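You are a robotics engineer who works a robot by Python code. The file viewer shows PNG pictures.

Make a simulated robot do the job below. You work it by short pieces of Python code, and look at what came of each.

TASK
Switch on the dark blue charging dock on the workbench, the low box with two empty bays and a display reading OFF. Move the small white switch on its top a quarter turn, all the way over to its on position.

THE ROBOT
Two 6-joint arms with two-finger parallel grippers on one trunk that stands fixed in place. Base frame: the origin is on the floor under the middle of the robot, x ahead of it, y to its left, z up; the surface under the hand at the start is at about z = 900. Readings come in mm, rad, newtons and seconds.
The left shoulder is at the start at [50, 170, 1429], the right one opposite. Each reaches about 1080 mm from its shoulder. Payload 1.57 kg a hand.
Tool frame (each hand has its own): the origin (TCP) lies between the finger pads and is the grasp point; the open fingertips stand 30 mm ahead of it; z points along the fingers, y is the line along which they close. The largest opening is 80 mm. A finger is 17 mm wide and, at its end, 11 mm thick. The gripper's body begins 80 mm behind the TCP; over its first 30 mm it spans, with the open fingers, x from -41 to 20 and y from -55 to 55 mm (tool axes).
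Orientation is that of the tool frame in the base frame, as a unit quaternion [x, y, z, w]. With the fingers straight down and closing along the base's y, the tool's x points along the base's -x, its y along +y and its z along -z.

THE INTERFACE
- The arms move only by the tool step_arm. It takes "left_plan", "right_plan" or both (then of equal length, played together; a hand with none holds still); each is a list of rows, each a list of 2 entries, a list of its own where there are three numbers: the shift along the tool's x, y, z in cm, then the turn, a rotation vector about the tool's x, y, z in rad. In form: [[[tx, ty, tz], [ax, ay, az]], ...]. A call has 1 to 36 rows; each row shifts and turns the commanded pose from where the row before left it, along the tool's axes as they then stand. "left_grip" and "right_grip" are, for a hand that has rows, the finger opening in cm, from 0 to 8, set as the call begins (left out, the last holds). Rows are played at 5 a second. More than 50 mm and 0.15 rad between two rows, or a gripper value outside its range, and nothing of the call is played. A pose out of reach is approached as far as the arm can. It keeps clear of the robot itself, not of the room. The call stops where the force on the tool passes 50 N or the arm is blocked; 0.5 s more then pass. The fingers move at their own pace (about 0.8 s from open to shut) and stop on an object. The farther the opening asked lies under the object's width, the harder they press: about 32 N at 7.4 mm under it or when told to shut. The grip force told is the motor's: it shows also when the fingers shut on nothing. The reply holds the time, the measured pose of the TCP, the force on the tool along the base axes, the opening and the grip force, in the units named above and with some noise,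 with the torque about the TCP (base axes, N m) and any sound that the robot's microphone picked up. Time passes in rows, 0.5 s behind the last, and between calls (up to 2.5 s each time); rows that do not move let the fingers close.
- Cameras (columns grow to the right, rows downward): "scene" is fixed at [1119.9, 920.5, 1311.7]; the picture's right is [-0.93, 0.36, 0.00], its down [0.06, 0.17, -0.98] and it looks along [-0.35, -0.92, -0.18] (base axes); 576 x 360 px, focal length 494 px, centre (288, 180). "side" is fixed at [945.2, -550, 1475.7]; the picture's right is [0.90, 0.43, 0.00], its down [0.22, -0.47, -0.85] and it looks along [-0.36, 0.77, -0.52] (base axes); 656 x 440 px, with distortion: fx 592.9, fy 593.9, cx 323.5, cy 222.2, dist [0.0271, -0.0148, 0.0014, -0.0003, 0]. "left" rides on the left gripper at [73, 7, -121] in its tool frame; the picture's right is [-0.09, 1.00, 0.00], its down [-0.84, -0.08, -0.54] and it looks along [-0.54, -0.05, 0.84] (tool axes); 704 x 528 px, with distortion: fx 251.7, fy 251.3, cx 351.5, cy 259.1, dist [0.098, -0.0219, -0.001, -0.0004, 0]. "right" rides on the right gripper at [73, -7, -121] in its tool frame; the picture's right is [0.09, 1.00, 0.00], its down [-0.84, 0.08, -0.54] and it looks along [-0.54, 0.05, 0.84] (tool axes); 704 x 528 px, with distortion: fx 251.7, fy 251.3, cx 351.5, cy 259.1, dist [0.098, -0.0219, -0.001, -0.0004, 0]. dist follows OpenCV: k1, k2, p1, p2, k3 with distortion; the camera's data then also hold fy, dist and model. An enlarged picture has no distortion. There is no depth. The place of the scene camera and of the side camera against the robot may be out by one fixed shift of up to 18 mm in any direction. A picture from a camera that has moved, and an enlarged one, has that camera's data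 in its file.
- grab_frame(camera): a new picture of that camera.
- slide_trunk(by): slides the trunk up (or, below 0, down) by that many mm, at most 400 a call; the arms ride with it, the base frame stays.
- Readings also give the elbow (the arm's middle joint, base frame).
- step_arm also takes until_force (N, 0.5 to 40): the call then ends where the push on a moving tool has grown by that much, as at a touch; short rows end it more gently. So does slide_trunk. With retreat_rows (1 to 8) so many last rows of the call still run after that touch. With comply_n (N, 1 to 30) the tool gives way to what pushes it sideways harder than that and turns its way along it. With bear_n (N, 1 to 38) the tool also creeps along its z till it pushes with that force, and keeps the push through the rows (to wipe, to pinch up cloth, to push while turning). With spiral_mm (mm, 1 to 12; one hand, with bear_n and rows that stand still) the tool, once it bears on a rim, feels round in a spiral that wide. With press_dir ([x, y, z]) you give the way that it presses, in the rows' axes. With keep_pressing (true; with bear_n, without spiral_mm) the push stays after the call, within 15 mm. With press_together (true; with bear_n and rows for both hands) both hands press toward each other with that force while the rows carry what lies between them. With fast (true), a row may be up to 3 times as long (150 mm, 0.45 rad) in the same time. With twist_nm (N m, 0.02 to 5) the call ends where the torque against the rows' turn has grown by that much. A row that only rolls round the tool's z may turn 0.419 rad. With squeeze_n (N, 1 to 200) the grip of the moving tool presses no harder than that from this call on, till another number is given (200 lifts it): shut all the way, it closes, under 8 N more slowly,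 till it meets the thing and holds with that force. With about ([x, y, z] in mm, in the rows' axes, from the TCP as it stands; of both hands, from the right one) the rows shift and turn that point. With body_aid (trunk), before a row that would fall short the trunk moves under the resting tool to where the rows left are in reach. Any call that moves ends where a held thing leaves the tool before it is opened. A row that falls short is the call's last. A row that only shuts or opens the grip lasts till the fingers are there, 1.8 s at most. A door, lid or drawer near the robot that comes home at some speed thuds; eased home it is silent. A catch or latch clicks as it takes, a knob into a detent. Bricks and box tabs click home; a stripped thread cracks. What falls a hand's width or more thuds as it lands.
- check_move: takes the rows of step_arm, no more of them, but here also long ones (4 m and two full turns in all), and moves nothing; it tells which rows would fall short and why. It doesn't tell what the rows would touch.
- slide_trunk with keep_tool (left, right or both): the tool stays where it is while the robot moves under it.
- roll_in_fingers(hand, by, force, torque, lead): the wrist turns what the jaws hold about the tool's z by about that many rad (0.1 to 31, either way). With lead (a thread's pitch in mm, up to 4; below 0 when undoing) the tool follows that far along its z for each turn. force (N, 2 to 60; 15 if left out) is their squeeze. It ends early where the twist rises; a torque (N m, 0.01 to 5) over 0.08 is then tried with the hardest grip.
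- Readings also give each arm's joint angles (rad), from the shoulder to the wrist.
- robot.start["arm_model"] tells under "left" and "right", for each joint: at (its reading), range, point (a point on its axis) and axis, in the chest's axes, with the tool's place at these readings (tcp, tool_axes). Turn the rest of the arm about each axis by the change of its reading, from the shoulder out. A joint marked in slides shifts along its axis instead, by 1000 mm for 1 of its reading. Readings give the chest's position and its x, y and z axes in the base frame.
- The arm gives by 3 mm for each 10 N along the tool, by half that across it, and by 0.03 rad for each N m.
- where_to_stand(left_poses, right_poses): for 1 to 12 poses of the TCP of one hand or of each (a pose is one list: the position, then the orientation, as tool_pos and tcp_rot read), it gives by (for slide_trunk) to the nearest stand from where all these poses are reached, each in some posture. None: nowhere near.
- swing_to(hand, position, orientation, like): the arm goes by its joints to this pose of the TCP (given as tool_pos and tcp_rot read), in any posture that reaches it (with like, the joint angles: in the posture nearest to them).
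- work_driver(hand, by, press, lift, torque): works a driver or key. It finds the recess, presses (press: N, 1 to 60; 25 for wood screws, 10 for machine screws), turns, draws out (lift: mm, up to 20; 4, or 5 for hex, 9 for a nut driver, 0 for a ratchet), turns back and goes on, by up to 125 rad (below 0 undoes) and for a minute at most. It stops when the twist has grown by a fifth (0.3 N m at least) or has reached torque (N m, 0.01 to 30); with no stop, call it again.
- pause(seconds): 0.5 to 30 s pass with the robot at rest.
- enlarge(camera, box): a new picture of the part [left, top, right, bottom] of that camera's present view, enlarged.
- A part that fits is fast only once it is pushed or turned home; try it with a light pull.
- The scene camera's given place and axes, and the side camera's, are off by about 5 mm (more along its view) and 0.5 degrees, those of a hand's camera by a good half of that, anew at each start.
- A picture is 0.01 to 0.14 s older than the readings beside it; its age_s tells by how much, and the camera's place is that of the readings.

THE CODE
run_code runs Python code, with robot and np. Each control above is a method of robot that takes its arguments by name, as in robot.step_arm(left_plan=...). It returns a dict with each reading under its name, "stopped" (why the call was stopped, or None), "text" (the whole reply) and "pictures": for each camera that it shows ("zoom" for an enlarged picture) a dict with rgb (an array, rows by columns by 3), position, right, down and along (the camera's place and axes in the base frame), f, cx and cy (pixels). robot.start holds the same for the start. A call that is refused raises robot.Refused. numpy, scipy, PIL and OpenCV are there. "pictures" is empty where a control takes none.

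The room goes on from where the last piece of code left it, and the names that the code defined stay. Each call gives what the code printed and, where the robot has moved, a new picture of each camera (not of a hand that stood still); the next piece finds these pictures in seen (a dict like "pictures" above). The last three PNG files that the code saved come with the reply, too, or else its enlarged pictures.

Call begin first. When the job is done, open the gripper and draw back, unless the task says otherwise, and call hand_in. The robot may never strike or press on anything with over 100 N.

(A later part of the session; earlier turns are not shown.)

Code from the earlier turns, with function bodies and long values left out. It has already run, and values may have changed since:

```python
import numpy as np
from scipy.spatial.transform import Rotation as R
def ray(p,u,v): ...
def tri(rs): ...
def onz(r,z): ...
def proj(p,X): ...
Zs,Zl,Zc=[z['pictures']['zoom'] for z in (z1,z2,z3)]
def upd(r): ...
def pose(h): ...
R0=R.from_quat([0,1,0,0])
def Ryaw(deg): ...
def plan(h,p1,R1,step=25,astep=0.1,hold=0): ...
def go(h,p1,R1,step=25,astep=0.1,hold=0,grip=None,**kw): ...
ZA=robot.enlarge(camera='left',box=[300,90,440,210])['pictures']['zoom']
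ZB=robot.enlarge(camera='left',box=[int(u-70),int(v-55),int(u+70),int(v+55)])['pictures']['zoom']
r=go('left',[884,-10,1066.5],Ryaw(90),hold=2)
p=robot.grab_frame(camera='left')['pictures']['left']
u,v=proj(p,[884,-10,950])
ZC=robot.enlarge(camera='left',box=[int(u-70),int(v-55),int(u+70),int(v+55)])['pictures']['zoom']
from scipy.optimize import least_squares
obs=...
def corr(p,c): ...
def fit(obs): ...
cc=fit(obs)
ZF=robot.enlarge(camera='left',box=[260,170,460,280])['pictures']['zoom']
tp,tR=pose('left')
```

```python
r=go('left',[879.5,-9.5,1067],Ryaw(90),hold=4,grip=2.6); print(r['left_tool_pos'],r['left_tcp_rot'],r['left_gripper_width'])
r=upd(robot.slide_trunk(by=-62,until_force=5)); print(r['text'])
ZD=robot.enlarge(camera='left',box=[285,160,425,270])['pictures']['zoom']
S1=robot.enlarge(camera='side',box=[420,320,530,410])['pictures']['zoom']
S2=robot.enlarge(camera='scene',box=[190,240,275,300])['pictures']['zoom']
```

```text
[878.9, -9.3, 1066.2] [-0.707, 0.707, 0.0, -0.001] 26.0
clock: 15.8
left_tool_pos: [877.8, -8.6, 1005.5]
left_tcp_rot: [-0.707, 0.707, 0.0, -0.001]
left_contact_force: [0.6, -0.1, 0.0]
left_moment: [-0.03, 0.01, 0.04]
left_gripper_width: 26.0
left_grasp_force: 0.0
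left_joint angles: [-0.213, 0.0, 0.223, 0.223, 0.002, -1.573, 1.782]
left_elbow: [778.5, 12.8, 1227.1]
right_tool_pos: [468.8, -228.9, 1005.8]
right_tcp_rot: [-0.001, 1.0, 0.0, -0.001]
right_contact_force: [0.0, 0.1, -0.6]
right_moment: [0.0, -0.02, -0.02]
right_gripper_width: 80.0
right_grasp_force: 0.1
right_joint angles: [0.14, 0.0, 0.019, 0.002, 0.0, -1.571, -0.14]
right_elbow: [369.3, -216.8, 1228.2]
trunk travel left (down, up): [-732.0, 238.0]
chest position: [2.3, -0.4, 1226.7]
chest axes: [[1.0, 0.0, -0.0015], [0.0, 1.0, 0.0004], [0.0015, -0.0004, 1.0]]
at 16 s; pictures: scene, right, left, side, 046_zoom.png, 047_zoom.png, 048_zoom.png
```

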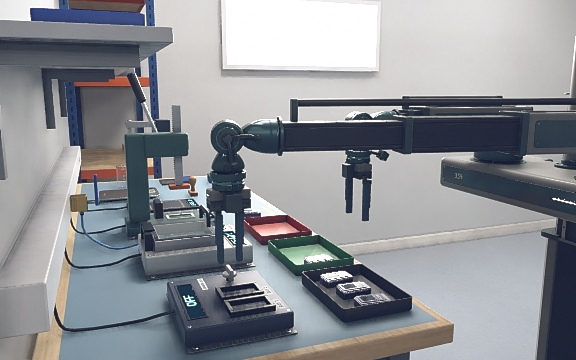

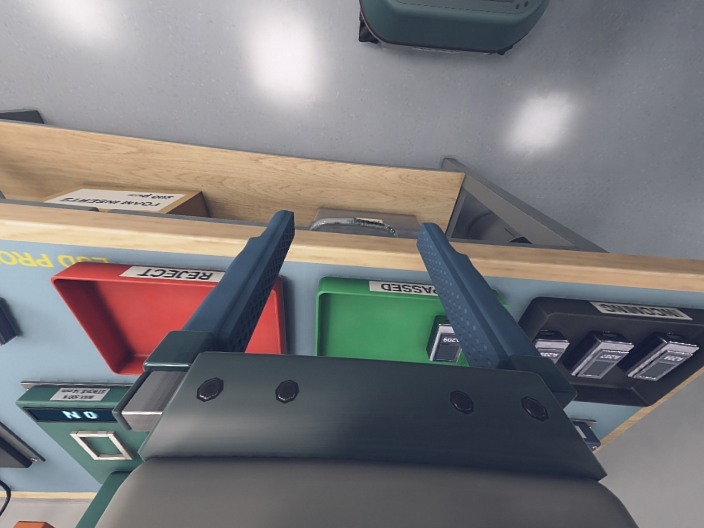

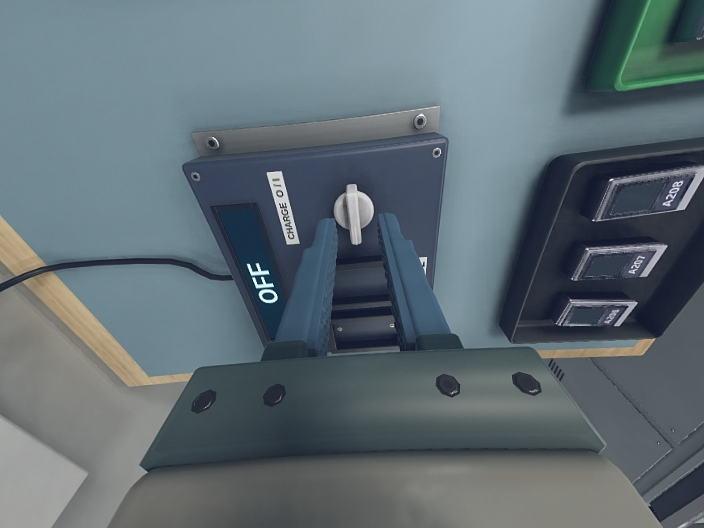

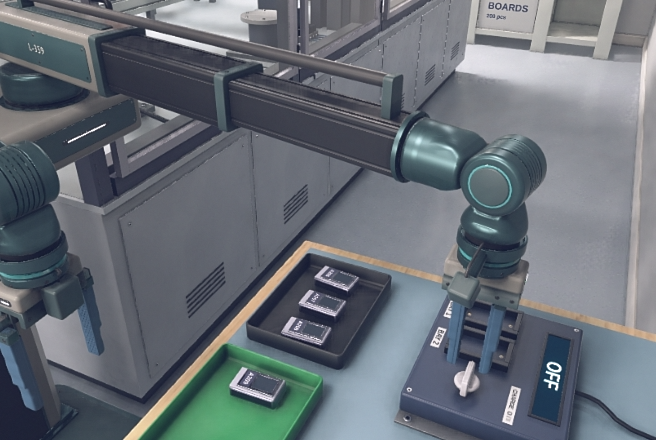

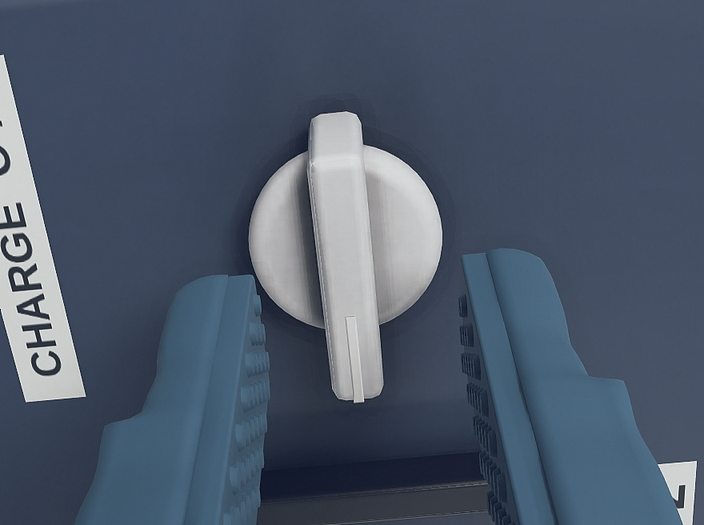

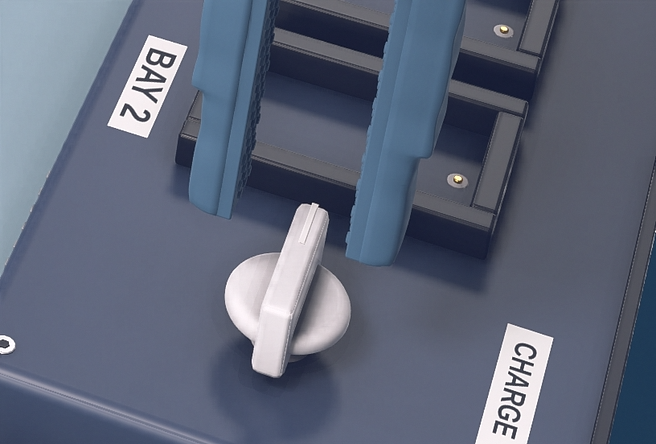

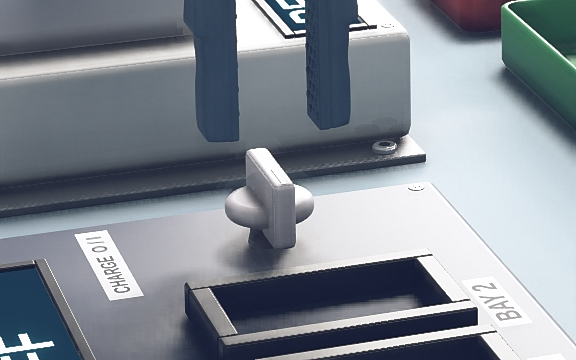

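```python
obs['pin'].append((ZD,351,317));obs['pout'].append((ZD,359,402));obs['tail'].append((ZD,336,163));obs['disc'].append((ZD,345,238));obs['l2'].append((ZD,86,397));obs['l4'].append((ZD,26,403))
cc=fit(obs)
tp,tR=pose('left')
for q in (ZD,corr(ZD,cc)):
    for uv in [(254,275),(463,254)]:
        print('finger',onz(ray(q,*uv),tp[2]-30))
    print('bar',onz(ray(q,359,402),963),onz(ray(q,336,163),963),'disc',onz(ray(q,345,238),948.5))
# side + hand
print('fingers tri',tri([ray(ZD,254,275),ray(S1,347,262)]),tri([ray(ZD,463,254),ray(S1,231,218)]))
print('pin',tri([ray(ZD,351,317),ray(S1,302,241)]),'pout',tri([ray(ZD,359,402),ray(S1,316,203)]),'tail',tri([ray(ZD,336,163),ray(S1,275,314)]),'disc',tri([ray(ZD,345,238),ray(S1,288,303)]))
```

```text
corr [-1.781  1.42   0.954] [ 0.201 -0.294 -0.181]
pin (array([878.756,  -3.824, 963.674]), [0.2, 0.3, 0.2, 0.4, 0.2])
pout (array([878.941,  10.624, 963.24 ]), [0.2, 0.4, 0.2, 0.5, 0.2])
tail (array([878.712, -26.952, 963.499]), [0.2, 0.4, 0.2, 0.2, 0.4])
disc (array([878.808, -10.311, 948.981]), [0.2, 0.4, 0.2, 0.4, 0.4])
l1 (array([928.704, -39.596, 935.088]), [0.2, 0.2, 0.2, 0.2])
l2 (array([927.872,  20.131, 936.253]), [0.2, 0.4, 0.2, 0.4])
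l3 (array([939.181, -39.639, 936.813]), [0.4, 0.5, 0.5, 0.3])
l4 (array([938.879,  20.294, 936.174]), [0.3, 0.7, 0.2, 0.4])
finger [888.145 -17.372 975.5  ]
finger [860.33  -17.765 975.5  ]
bar [876.098  10.299 963.   ] [876.211 -27.372 963.   ] disc [876.267 -10.645 948.5  ]
finger [890.911 -16.528 975.5  ]
finger [863.146 -16.985 975.5  ]
bar [878.949  10.963 963.   ] [879.063 -26.568 963.   ] disc [879.202  -9.942 948.5  ]
fingers tri (array([892.221,  -7.13 , 953.2  ]), [1.8, 1.8]) (array([862.397, -10.692, 959.68 ]), [3.3, 3.3])
pin (array([878.866,   6.333, 942.567]), [2.3, 2.3]) pout (array([878.737,  24.575, 939.09 ]), [2.2, 2.2]) tail (array([878.806, -19.961, 942.282]), [2.1, 2.1]) disc (array([879.047,  -2.4  , 929.49 ]), [2.4, 2.4])
at 16 s; pictures: none, as the robot has not moved
```

```python
r=go('left',[879.7,-10,1005.5],Ryaw(90),hold=3,grip=2.0); print(r['left_tool_pos'],r['left_tcp_rot'],r['left_gripper_width'],r.get('left_mean force'))
r=upd(robot.slide_trunk(by=-19,until_force=3)); print(r['text'])
ZE=robot.enlarge(camera='left',box=[285,165,425,275])['pictures']['zoom']
S1=robot.enlarge(camera='side',box=[420,320,530,410])['pictures']['zoom']
S2=robot.enlarge(camera='scene',box=[190,240,275,300])['pictures']['zoom']
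```

```text
[880.9, -10.1, 1005.8] [-0.707, 0.707, 0.002, -0.001] 20.2 [-0.03, -0.23, -0.25]
clock: 18.8
left_tool_pos: [880.9, -9.4, 986.1]
left_tcp_rot: [-0.707, 0.707, 0.002, -0.001]
left_contact_force: [0.5, 0.3, -0.4]
left_moment: [0.02, -0.01, -0.01]
left_gripper_width: 20.2
left_grasp_force: 0.1
left_joint angles: [-0.213, 0.0, 0.225, 0.225, 0.002, -1.574, 1.784]
left_elbow: [781.2, 9.6, 1206.6]
right_tool_pos: [470.6, -229.1, 986.4]
right_tcp_rot: [-0.001, 1.0, 0.0, -0.001]
right_contact_force: [-1.0, 0.0, 0.1]
right_moment: [0.01, 0.01, -0.05]
right_gripper_width: 80.0
right_grasp_force: 0.1
right_joint angles: [0.14, 0.0, 0.019, 0.002, 0.0, -1.571, -0.14]
right_elbow: [369.2, -217.6, 1208.0]
trunk travel left (down, up): [-713.0, 257.0]
chest position: [2.3, -1.6, 1208.3]
chest axes: [[1.0, 0.0, -0.0015], [0.0, 1.0, 0.0004], [0.0015, -0.0004, 1.0]]
at 19 s; pictures: scene, right, left, side, 052_zoom.png, 053_zoom.png, 054_zoom.png
```

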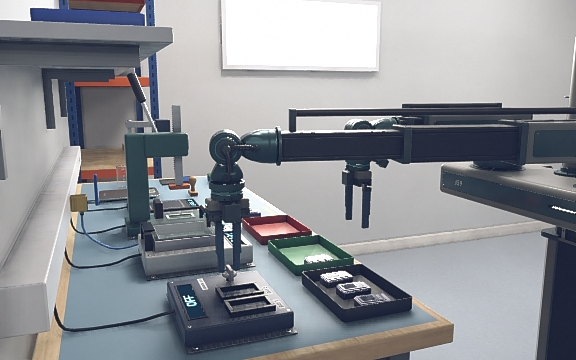

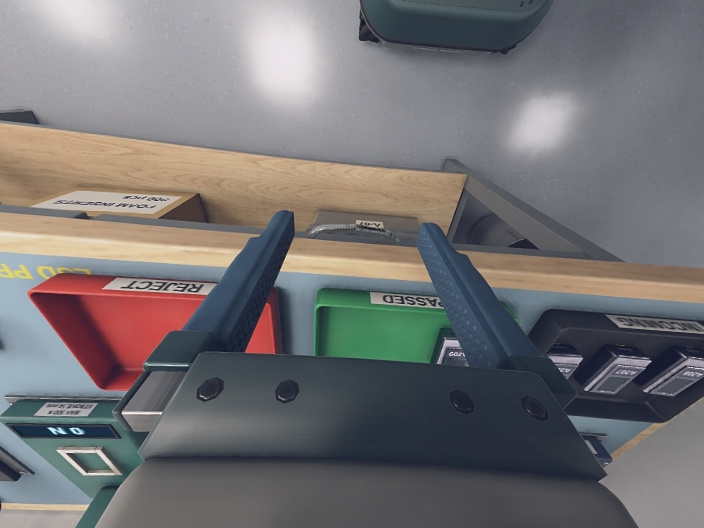

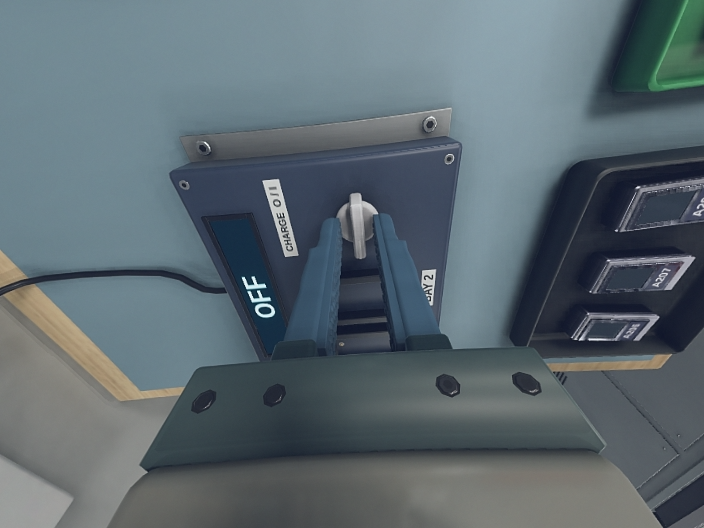

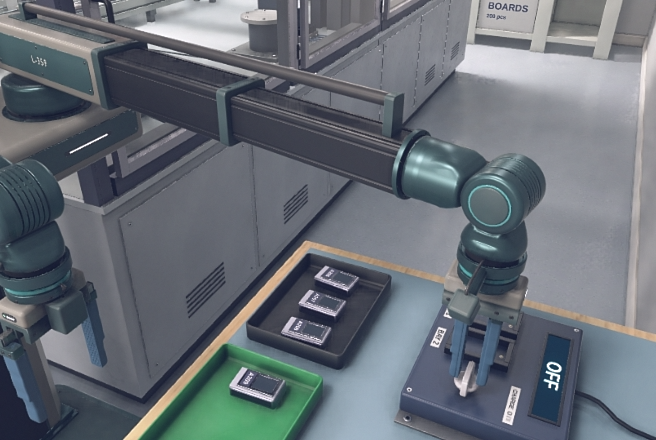

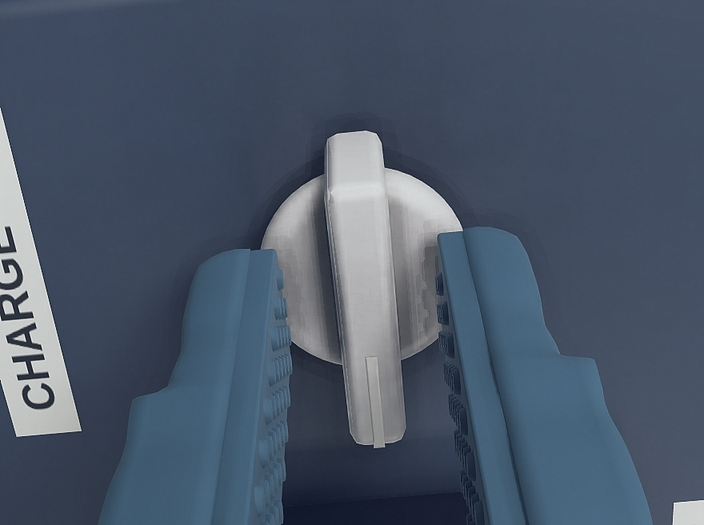

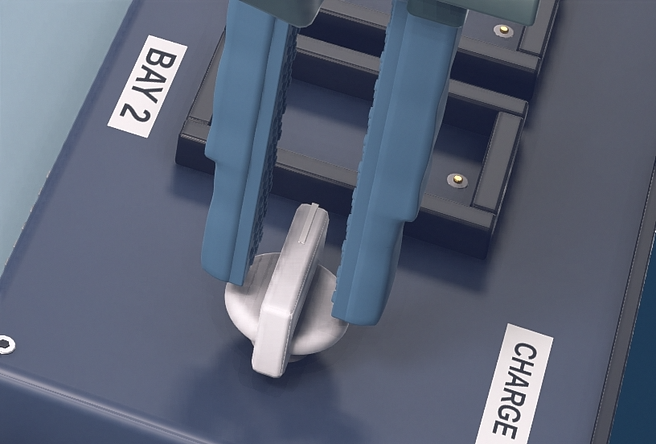

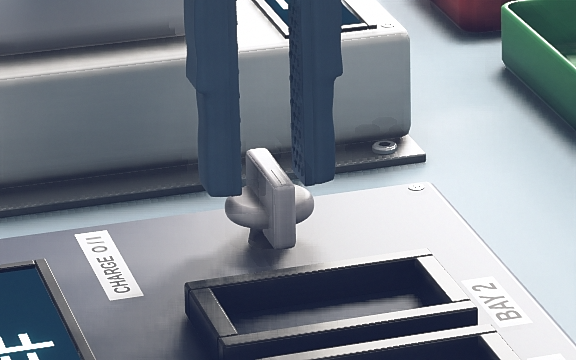

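```python
def brief(r):
    print({k:r[k] for k in r if k.startswith('left_') and 'elbow' not in k},'stopped:',r['stopped'])
    q=R.from_quat(r['left_tcp_rot'])*R0.inv(); print('yaw/tilt',q.as_euler('zyx',degrees=True))
    for l in r['text'].splitlines():
        if not l.startswith(('left_','right_','chest','trunk travel')): print('  ',l)
r=upd(robot.slide_trunk(by=-1,until_force=3)); brief(r)
Z=[[0,0,0],[0,0,0]]
r=upd(robot.step_arm(left_plan=[Z]*9,left_grip=0,squeeze_n=25)); brief(r)
ZE=robot.enlarge(camera='left',box=[285,165,425,275])['pictures']['zoom']
S2=robot.enlarge(camera='scene',box=[190,240,275,300])['pictures']['zoom']
```

```text
{'left_tool_pos': [881.4, -10.3, 985.5], 'left_tcp_rot': [-0.707, 0.707, 0.002, -0.001], 'left_contact_force': [-1.0, 0.2, -0.7], 'left_moment': [-0.02, 0.02, -0.02], 'left_gripper_width': 20.2, 'left_grasp_force': 0.1, 'left_joint angles': [-0.213, 0.0, 0.225, 0.225, 0.002, -1.574, 1.784]} stopped: None
yaw/tilt [90.     0.243  0.081]
   clock: 19.4
{'left_tool_pos': [879.7, -9.7, 984.9], 'left_tcp_rot': [-0.707, 0.707, 0.0, -0.001], 'left_contact_force': [-0.1, -0.5, -0.6], 'left_mean force': [-0.65, -0.17, 0.03], 'left_moment': [0.02, -0.04, 0.03], 'left_gripper_width': 7.8, 'left_grasp_force': 26.8, 'left_joint angles': [-0.213, 0.0, 0.223, 0.223, 0.002, -1.573, 1.782]} stopped: None
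yaw/tilt [90.     0.081 -0.081]
   clock: 22.1
   left joints allow a turn about the tool's z of: [4.712, -1.222]
at 22 s; pictures: scene, left, side, 058_zoom.png, 059_zoom.png
```

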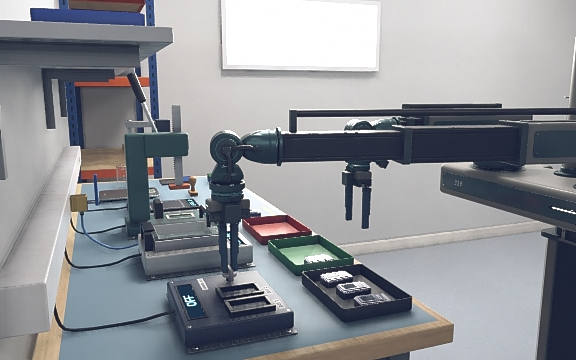

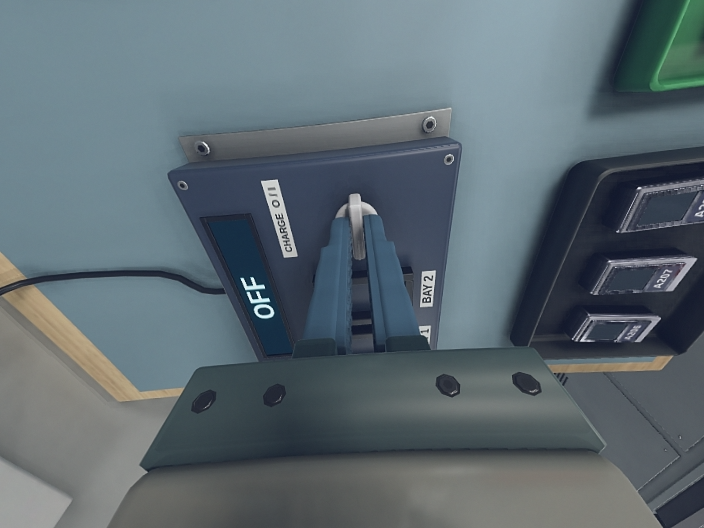

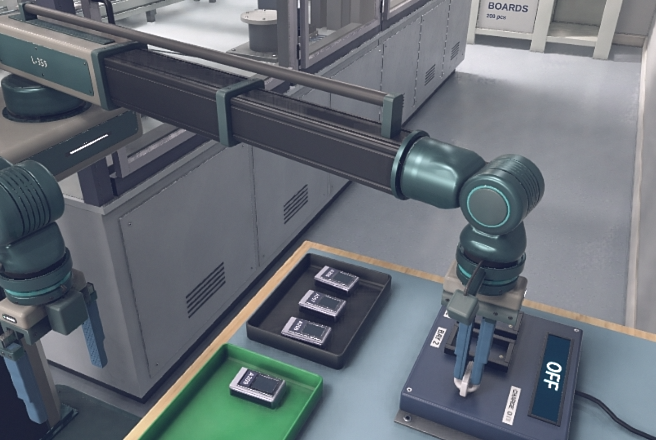

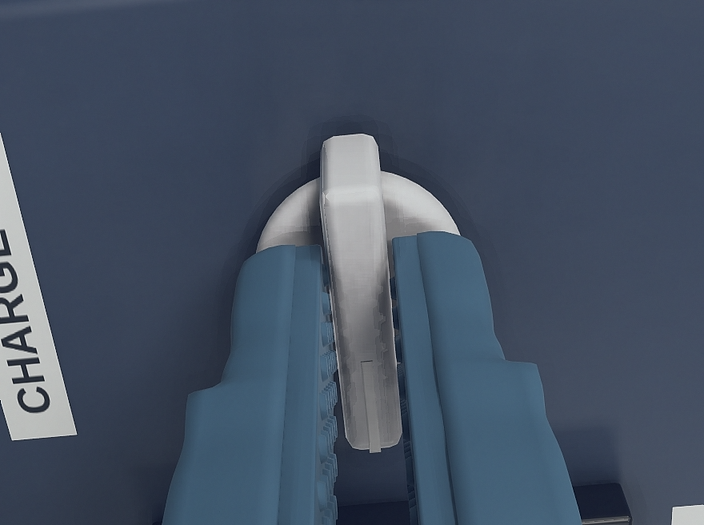

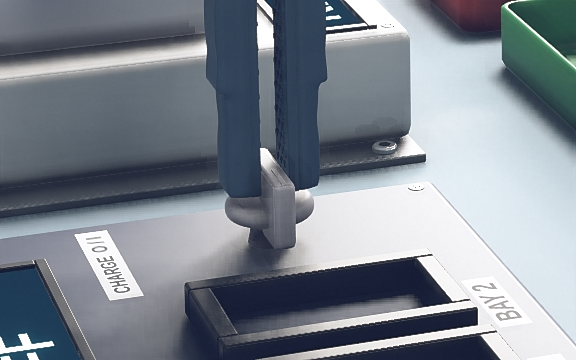

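```python
r=upd(robot.step_arm(left_plan=[[[0,0,0],[0,0,0.025]]]*10+[Z]*3,twist_nm=0.25)); brief(r)
ZE=robot.enlarge(camera='left',box=[285,165,425,275])['pictures']['zoom']
S1=robot.enlarge(camera='side',box=[420,320,590,430])['pictures']['zoom']
```

```text
{'left_tool_pos': [879.8, -9.7, 984.9], 'left_tcp_rot': [-0.614, 0.789, 0.001, -0.001], 'left_contact_force': [-0.9, 0.1, 0.1], 'left_mean force': [-0.14, 0.04, -0.26], 'left_moment': [0.0, -0.05, 0.04], 'left_gripper_width': 7.8, 'left_grasp_force': 26.8, 'left_joint angles': [-0.213, 0.0, 0.223, 0.223, 0.002, -1.573, 1.534]} stopped: None
yaw/tilt [75.78   0.161  0.02 ]
   clock: 24.8
   left joints allow a turn about the tool's z of: [4.538, -1.396]
at 25 s; pictures: scene, left, side, 062_zoom.png, 063_zoom.png
```

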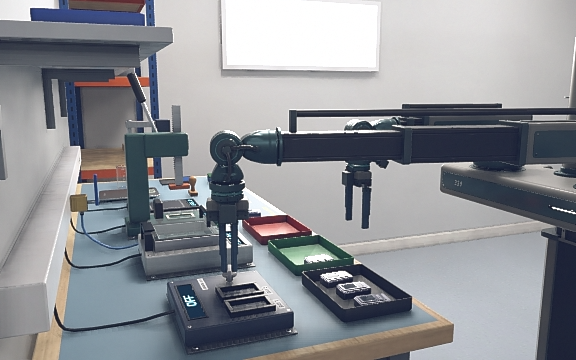

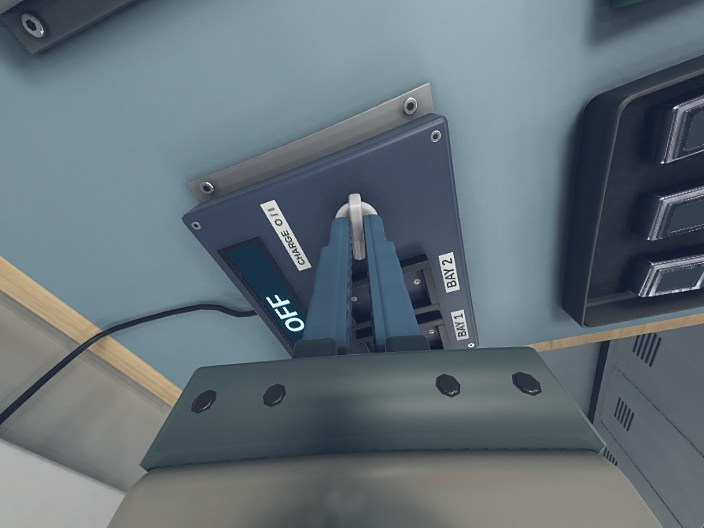

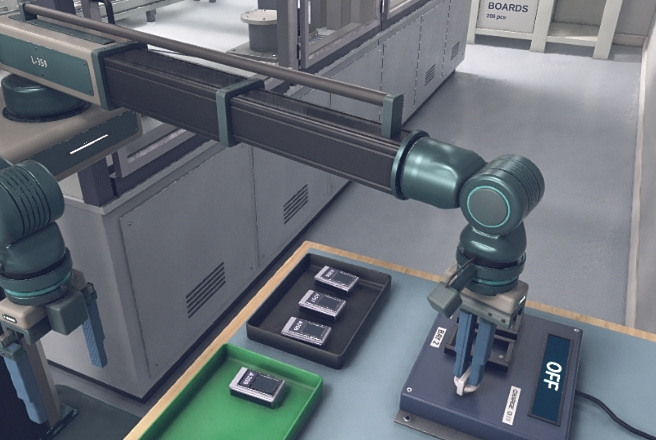

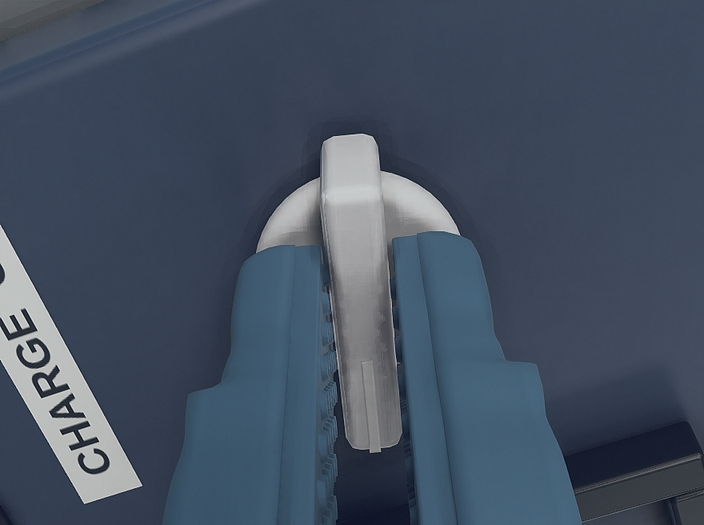

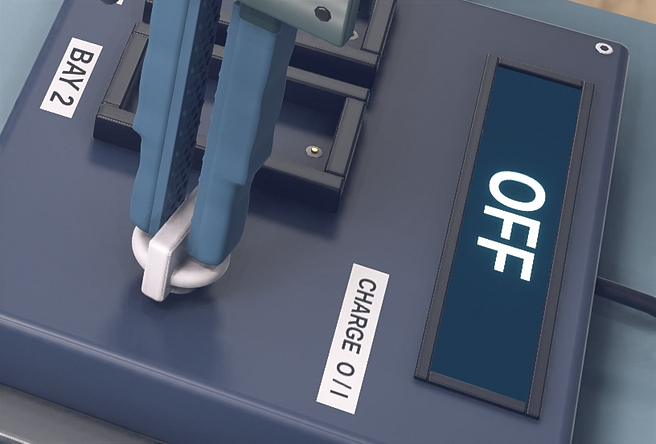

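```python
r=upd(robot.step_arm(left_plan=[[[0,0,0],[0,0,0.0494]]]*25+[Z]*3,twist_nm=0.25)); brief(r)
ZE=robot.enlarge(camera='left',box=[285,165,425,275])['pictures']['zoom']
S1=robot.enlarge(camera='side',box=[420,320,590,430])['pictures']['zoom']
```

```text
{'left_tool_pos': [879.9, -10.0, 984.9], 'left_tcp_rot': [-0.042, 0.999, 0.002, 0.0], 'left_contact_force': [-0.3, 0.4, -0.5], 'left_mean force': [-0.37, -0.17, 0.07], 'left_moment': [-0.01, -0.01, 0.03], 'left_gripper_width': 7.8, 'left_grasp_force': 27.3, 'left_joint angles': [-0.215, 0.0, 0.223, 0.223, -0.003, -1.573, 0.297]} stopped: None
yaw/tilt [4.815 0.01  0.229]
   clock: 30.5
   left joints allow a turn about the tool's z of: [3.316, -2.618]
at 31 s; pictures: scene, left, side, 066_zoom.png, 067_zoom.png
```

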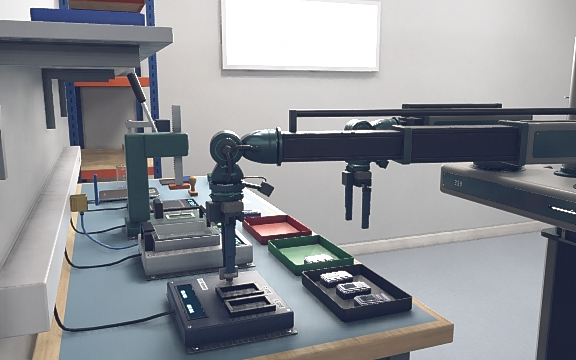

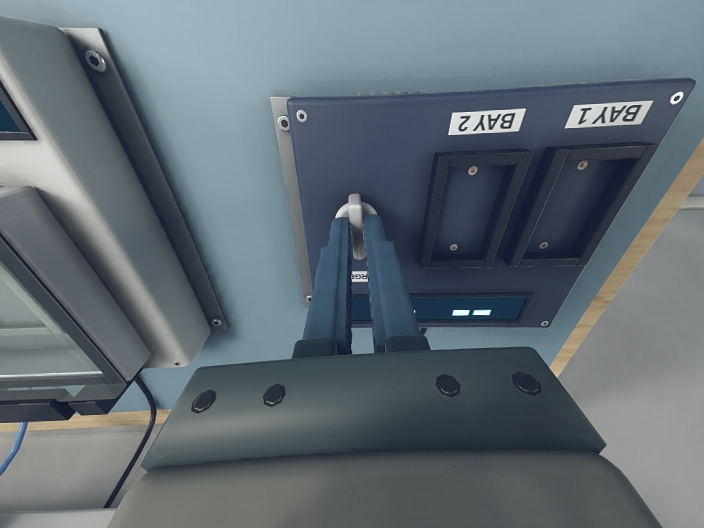

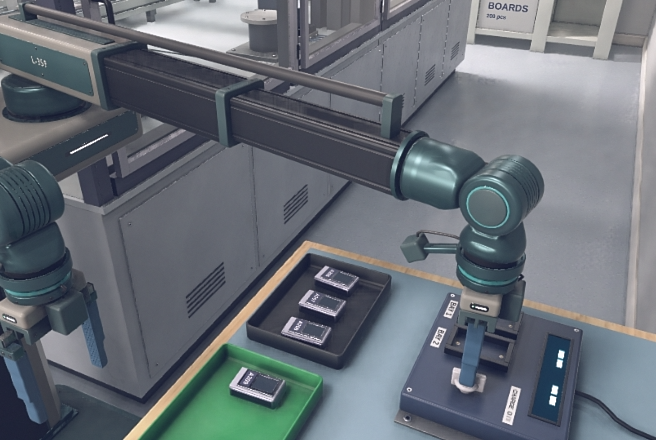

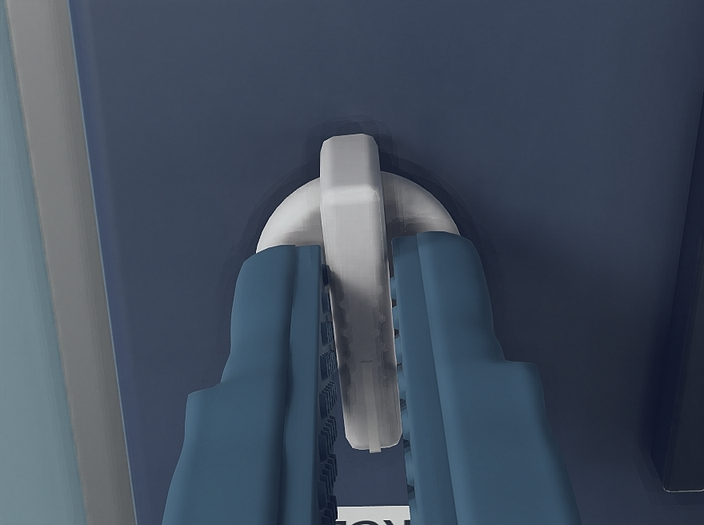

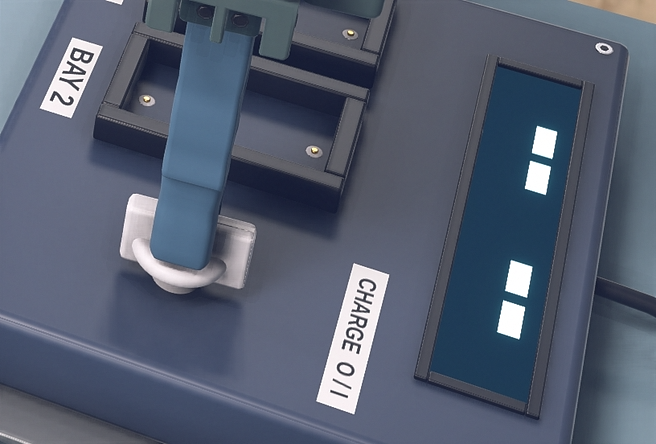

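```python
r=upd(robot.step_arm(left_plan=[[[0,0,0],[0,0,0.01]]]*14+[Z]*3,twist_nm=0.15)); brief(r)
ZE=robot.enlarge(camera='left',box=[285,165,425,275])['pictures']['zoom']
S1=robot.enlarge(camera='side',box=[420,320,590,430])['pictures']['zoom']
```

```text
{'left_tool_pos': [879.9, -9.9, 984.9], 'left_tcp_rot': [0.0, 1.0, 0.0, -0.001], 'left_contact_force': [-0.3, 0.1, -0.5], 'left_moment': [-0.06, -0.11, 0.09], 'left_gripper_width': 7.8, 'left_grasp_force': 26.2, 'left_joint angles': [-0.213, 0.0, 0.223, 0.223, 0.0, -1.571, 0.213]} stopped: stopped in row 11 (left hand): the torque grew by the amount asked; the commanded pose is now the measured one
yaw/tilt [ 0.     0.115 -0.   ]
   clock: 33.1
   left joints allow a turn about the tool's z of: [3.142, -2.793]
   heard: click
   stopped in row 11 (left hand): the torque grew by the amount asked; the commanded pose is now the measured one
at 33 s; pictures: scene, left, side, 070_zoom.png, 071_zoom.png
```

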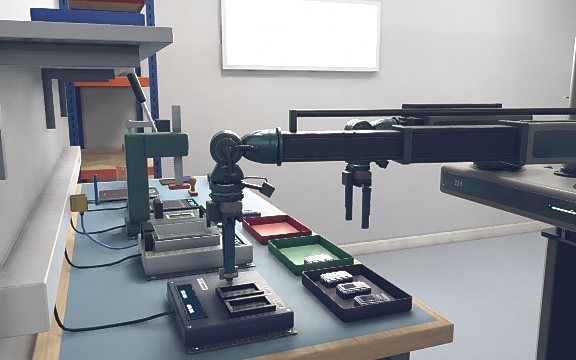

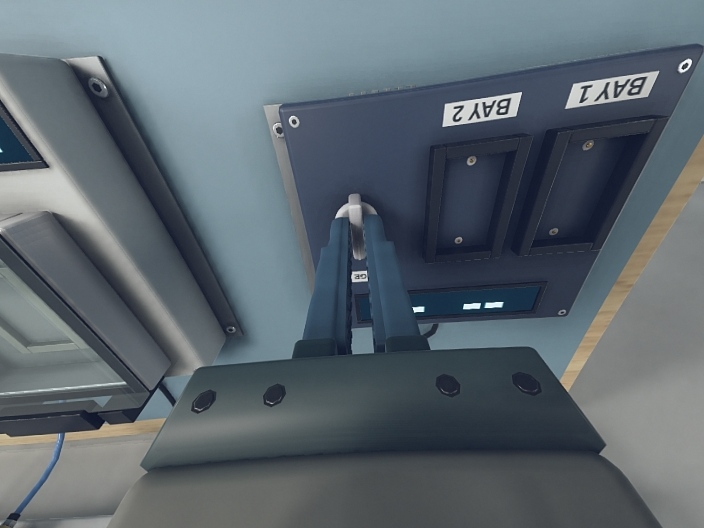

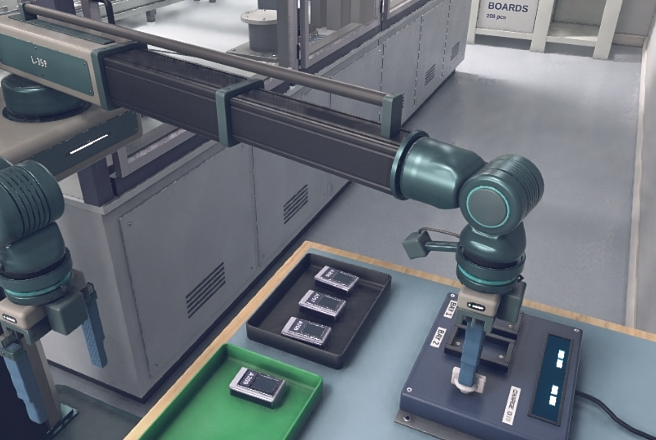

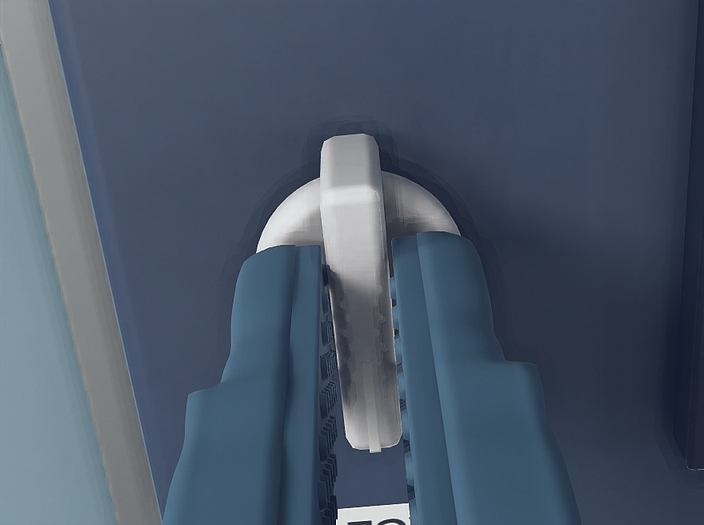

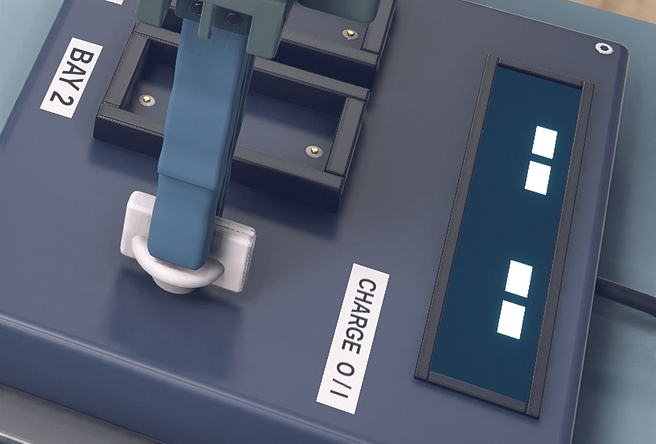

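```python
r=upd(robot.step_arm(left_plan=[Z]*6,left_grip=2.6)); brief(r)
assert r['left_gripper_width']>22
r=upd(robot.slide_trunk(by=80)); brief(r)
r=upd(robot.step_arm(left_plan=[Z]*6,left_grip=8)); brief(r)
p=robot.grab_frame(camera='left')['pictures']['left']
u,v=proj(p,[879,-10,955])
ZG=robot.enlarge(camera='left',box=[int(u-70),int(v-55),int(u+70),int(v+55)])['pictures']['zoom']
```

```text
{'left_tool_pos': [879.9, -9.9, 984.9], 'left_tcp_rot': [0.0, 1.0, 0.001, -0.001], 'left_contact_force': [-0.8, 0.0, 0.4], 'left_mean force': [-0.05, 0.2, 0.09], 'left_moment': [0.01, 0.03, -0.01], 'left_gripper_width': 25.8, 'left_grasp_force': 0.0, 'left_joint angles': [-0.213, 0.0, 0.223, 0.223, 0.0, -1.573, 0.213]} stopped: None
yaw/tilt [-0.     0.115  0.115]
   clock: 35.0
   left joints allow a turn about the tool's z of: [3.142, -2.793]
{'left_tool_pos': [880.9, -10.0, 1065.3], 'left_tcp_rot': [0.0, 1.0, 0.001, -0.002], 'left_contact_force': [-0.4, -0.1, 0.7], 'left_moment': [-0.01, -0.02, -0.04], 'left_gripper_width': 25.8, 'left_grasp_force': 0.0, 'left_joint angles': [-0.213, 0.0, 0.225, 0.225, 0.0, -1.573, 0.213]} stopped: None
yaw/tilt [-0.     0.229  0.115]
   clock: 36.4
{'left_tool_pos': [880.6, -9.9, 1065.4], 'left_tcp_rot': [0.0, 1.0, 0.001, -0.002], 'left_contact_force': [0.4, 0.4, -0.3], 'left_mean force': [-0.04, -0.15, 0.16], 'left_moment': [-0.03, -0.03, 0.03], 'left_gripper_width': 79.9, 'left_grasp_force': 0.0, 'left_joint angles': [-0.213, 0.0, 0.225, 0.225, -0.002, -1.574, 0.213]} stopped: None
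yaw/tilt [-0.     0.229  0.115]
   clock: 38.6
   left joints allow a turn about the tool's z of: [3.142, -2.793]
at 39 s; pictures: scene, right, left, side, 077_zoom.png
```

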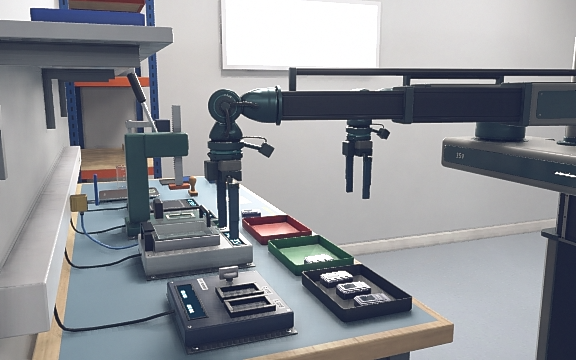

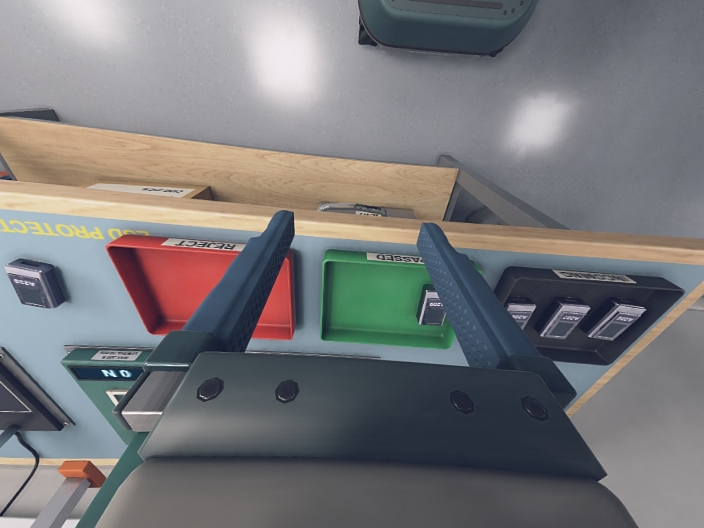

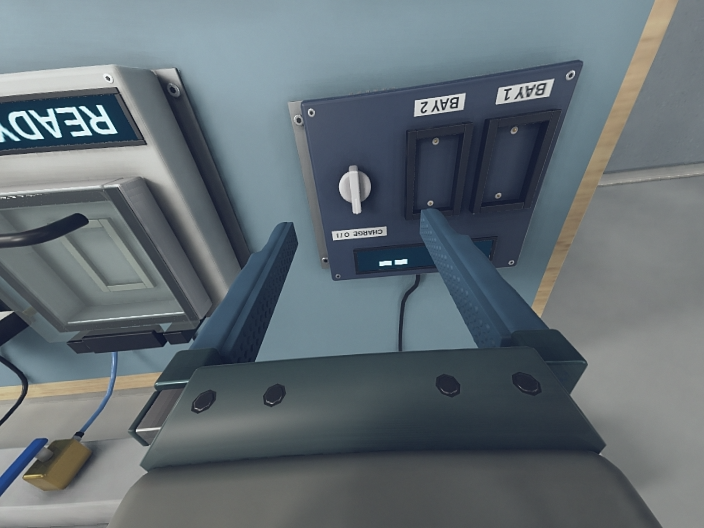

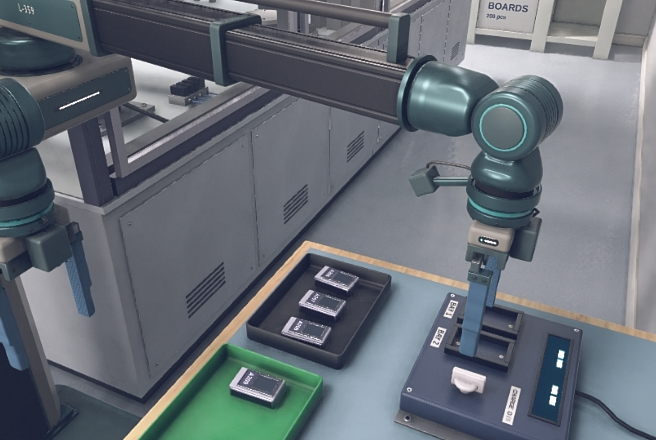

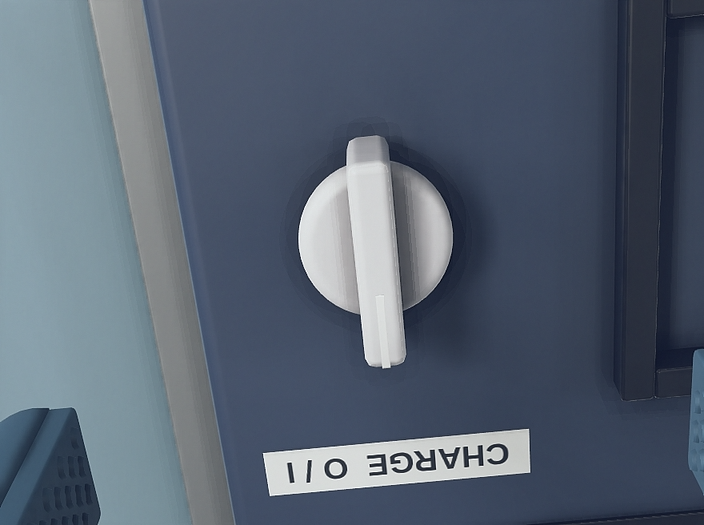

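```python
def ang(p,a,b):
    d=onz(ray(corr(p,cc),*b),963.4)-onz(ray(corr(p,cc),*a),963.4);return np.degrees(np.arctan2(d[1],d[0]))
print('before',ang(ZC,(394,183),(410,378)),'after',ang(ZG,(368,170),(386,367)))
r=upd(robot.slide_trunk(by=140))
r=go('left',[780,120,r['left_tool_pos'][2]],R0); brief(r)
r=upd(robot.pause(seconds=3))
S1=robot.enlarge(camera='side',box=[390,280,600,440])['pictures']['zoom']
```

```text
before 90.20889601951966 after 0.20601857784299935
{'left_tool_pos': [782.5, 120.8, 1205.8], 'left_tcp_rot': [0.001, 1.0, -0.002, 0.003], 'left_contact_force': [-0.7, 0.0, -0.5], 'left_moment': [-0.01, 0.0, 0.04], 'left_gripper_width': 79.9, 'left_grasp_force': 0.1, 'left_joint angles': [-0.066, 0.0, 0.166, 0.166, 0.003, -1.564, 0.065]} stopped: None
yaw/tilt [-0.115 -0.344 -0.23 ]
   clock: 42.3
   left joints allow a turn about the tool's z of: [2.967, -2.793]
at 45 s; pictures: scene, right, left, side, 082_zoom.png
```

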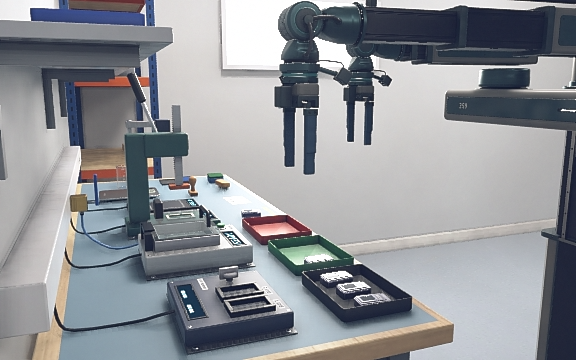

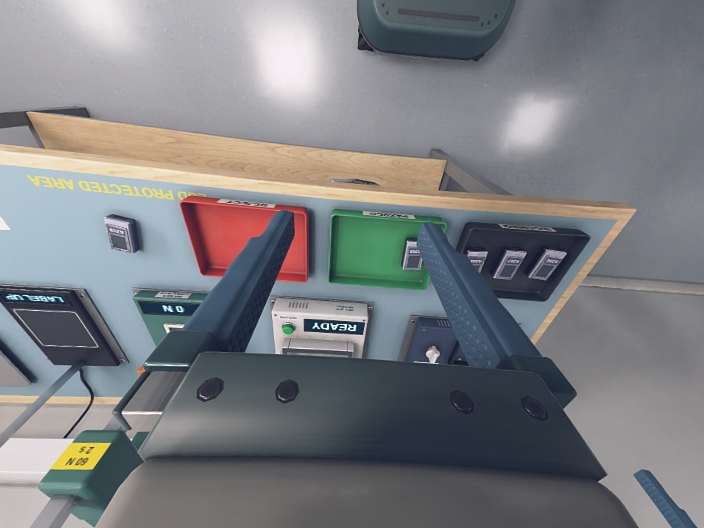

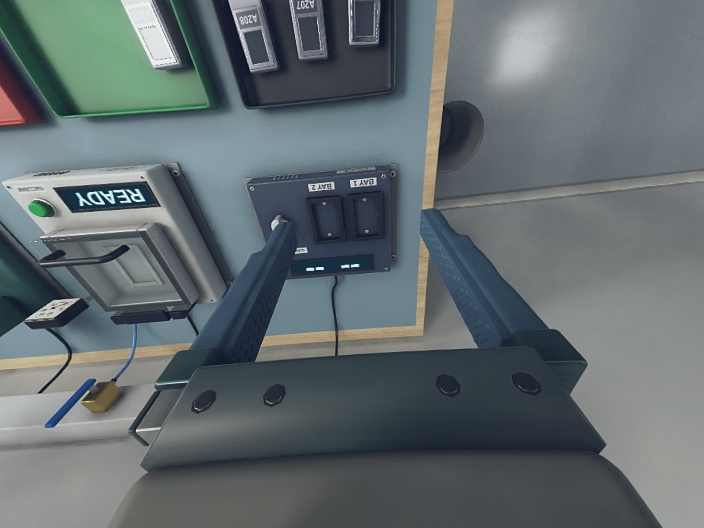

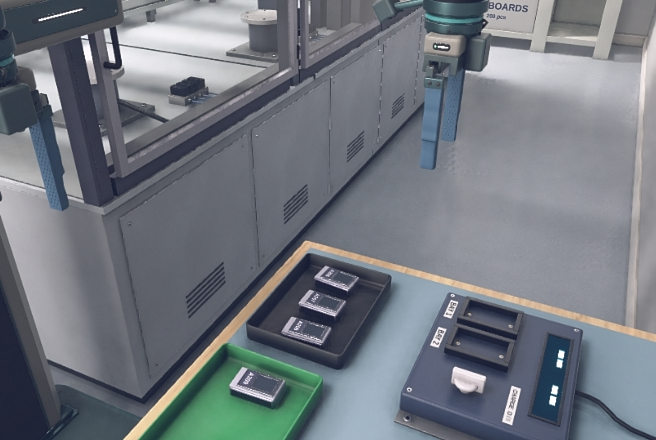

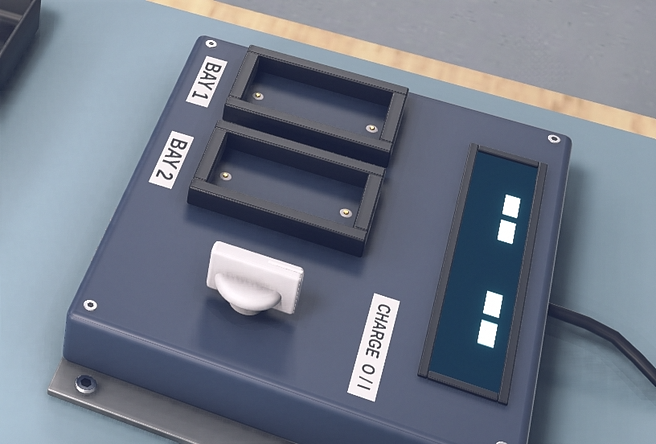

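Request:
hand_in()

```text
Handed in.
```

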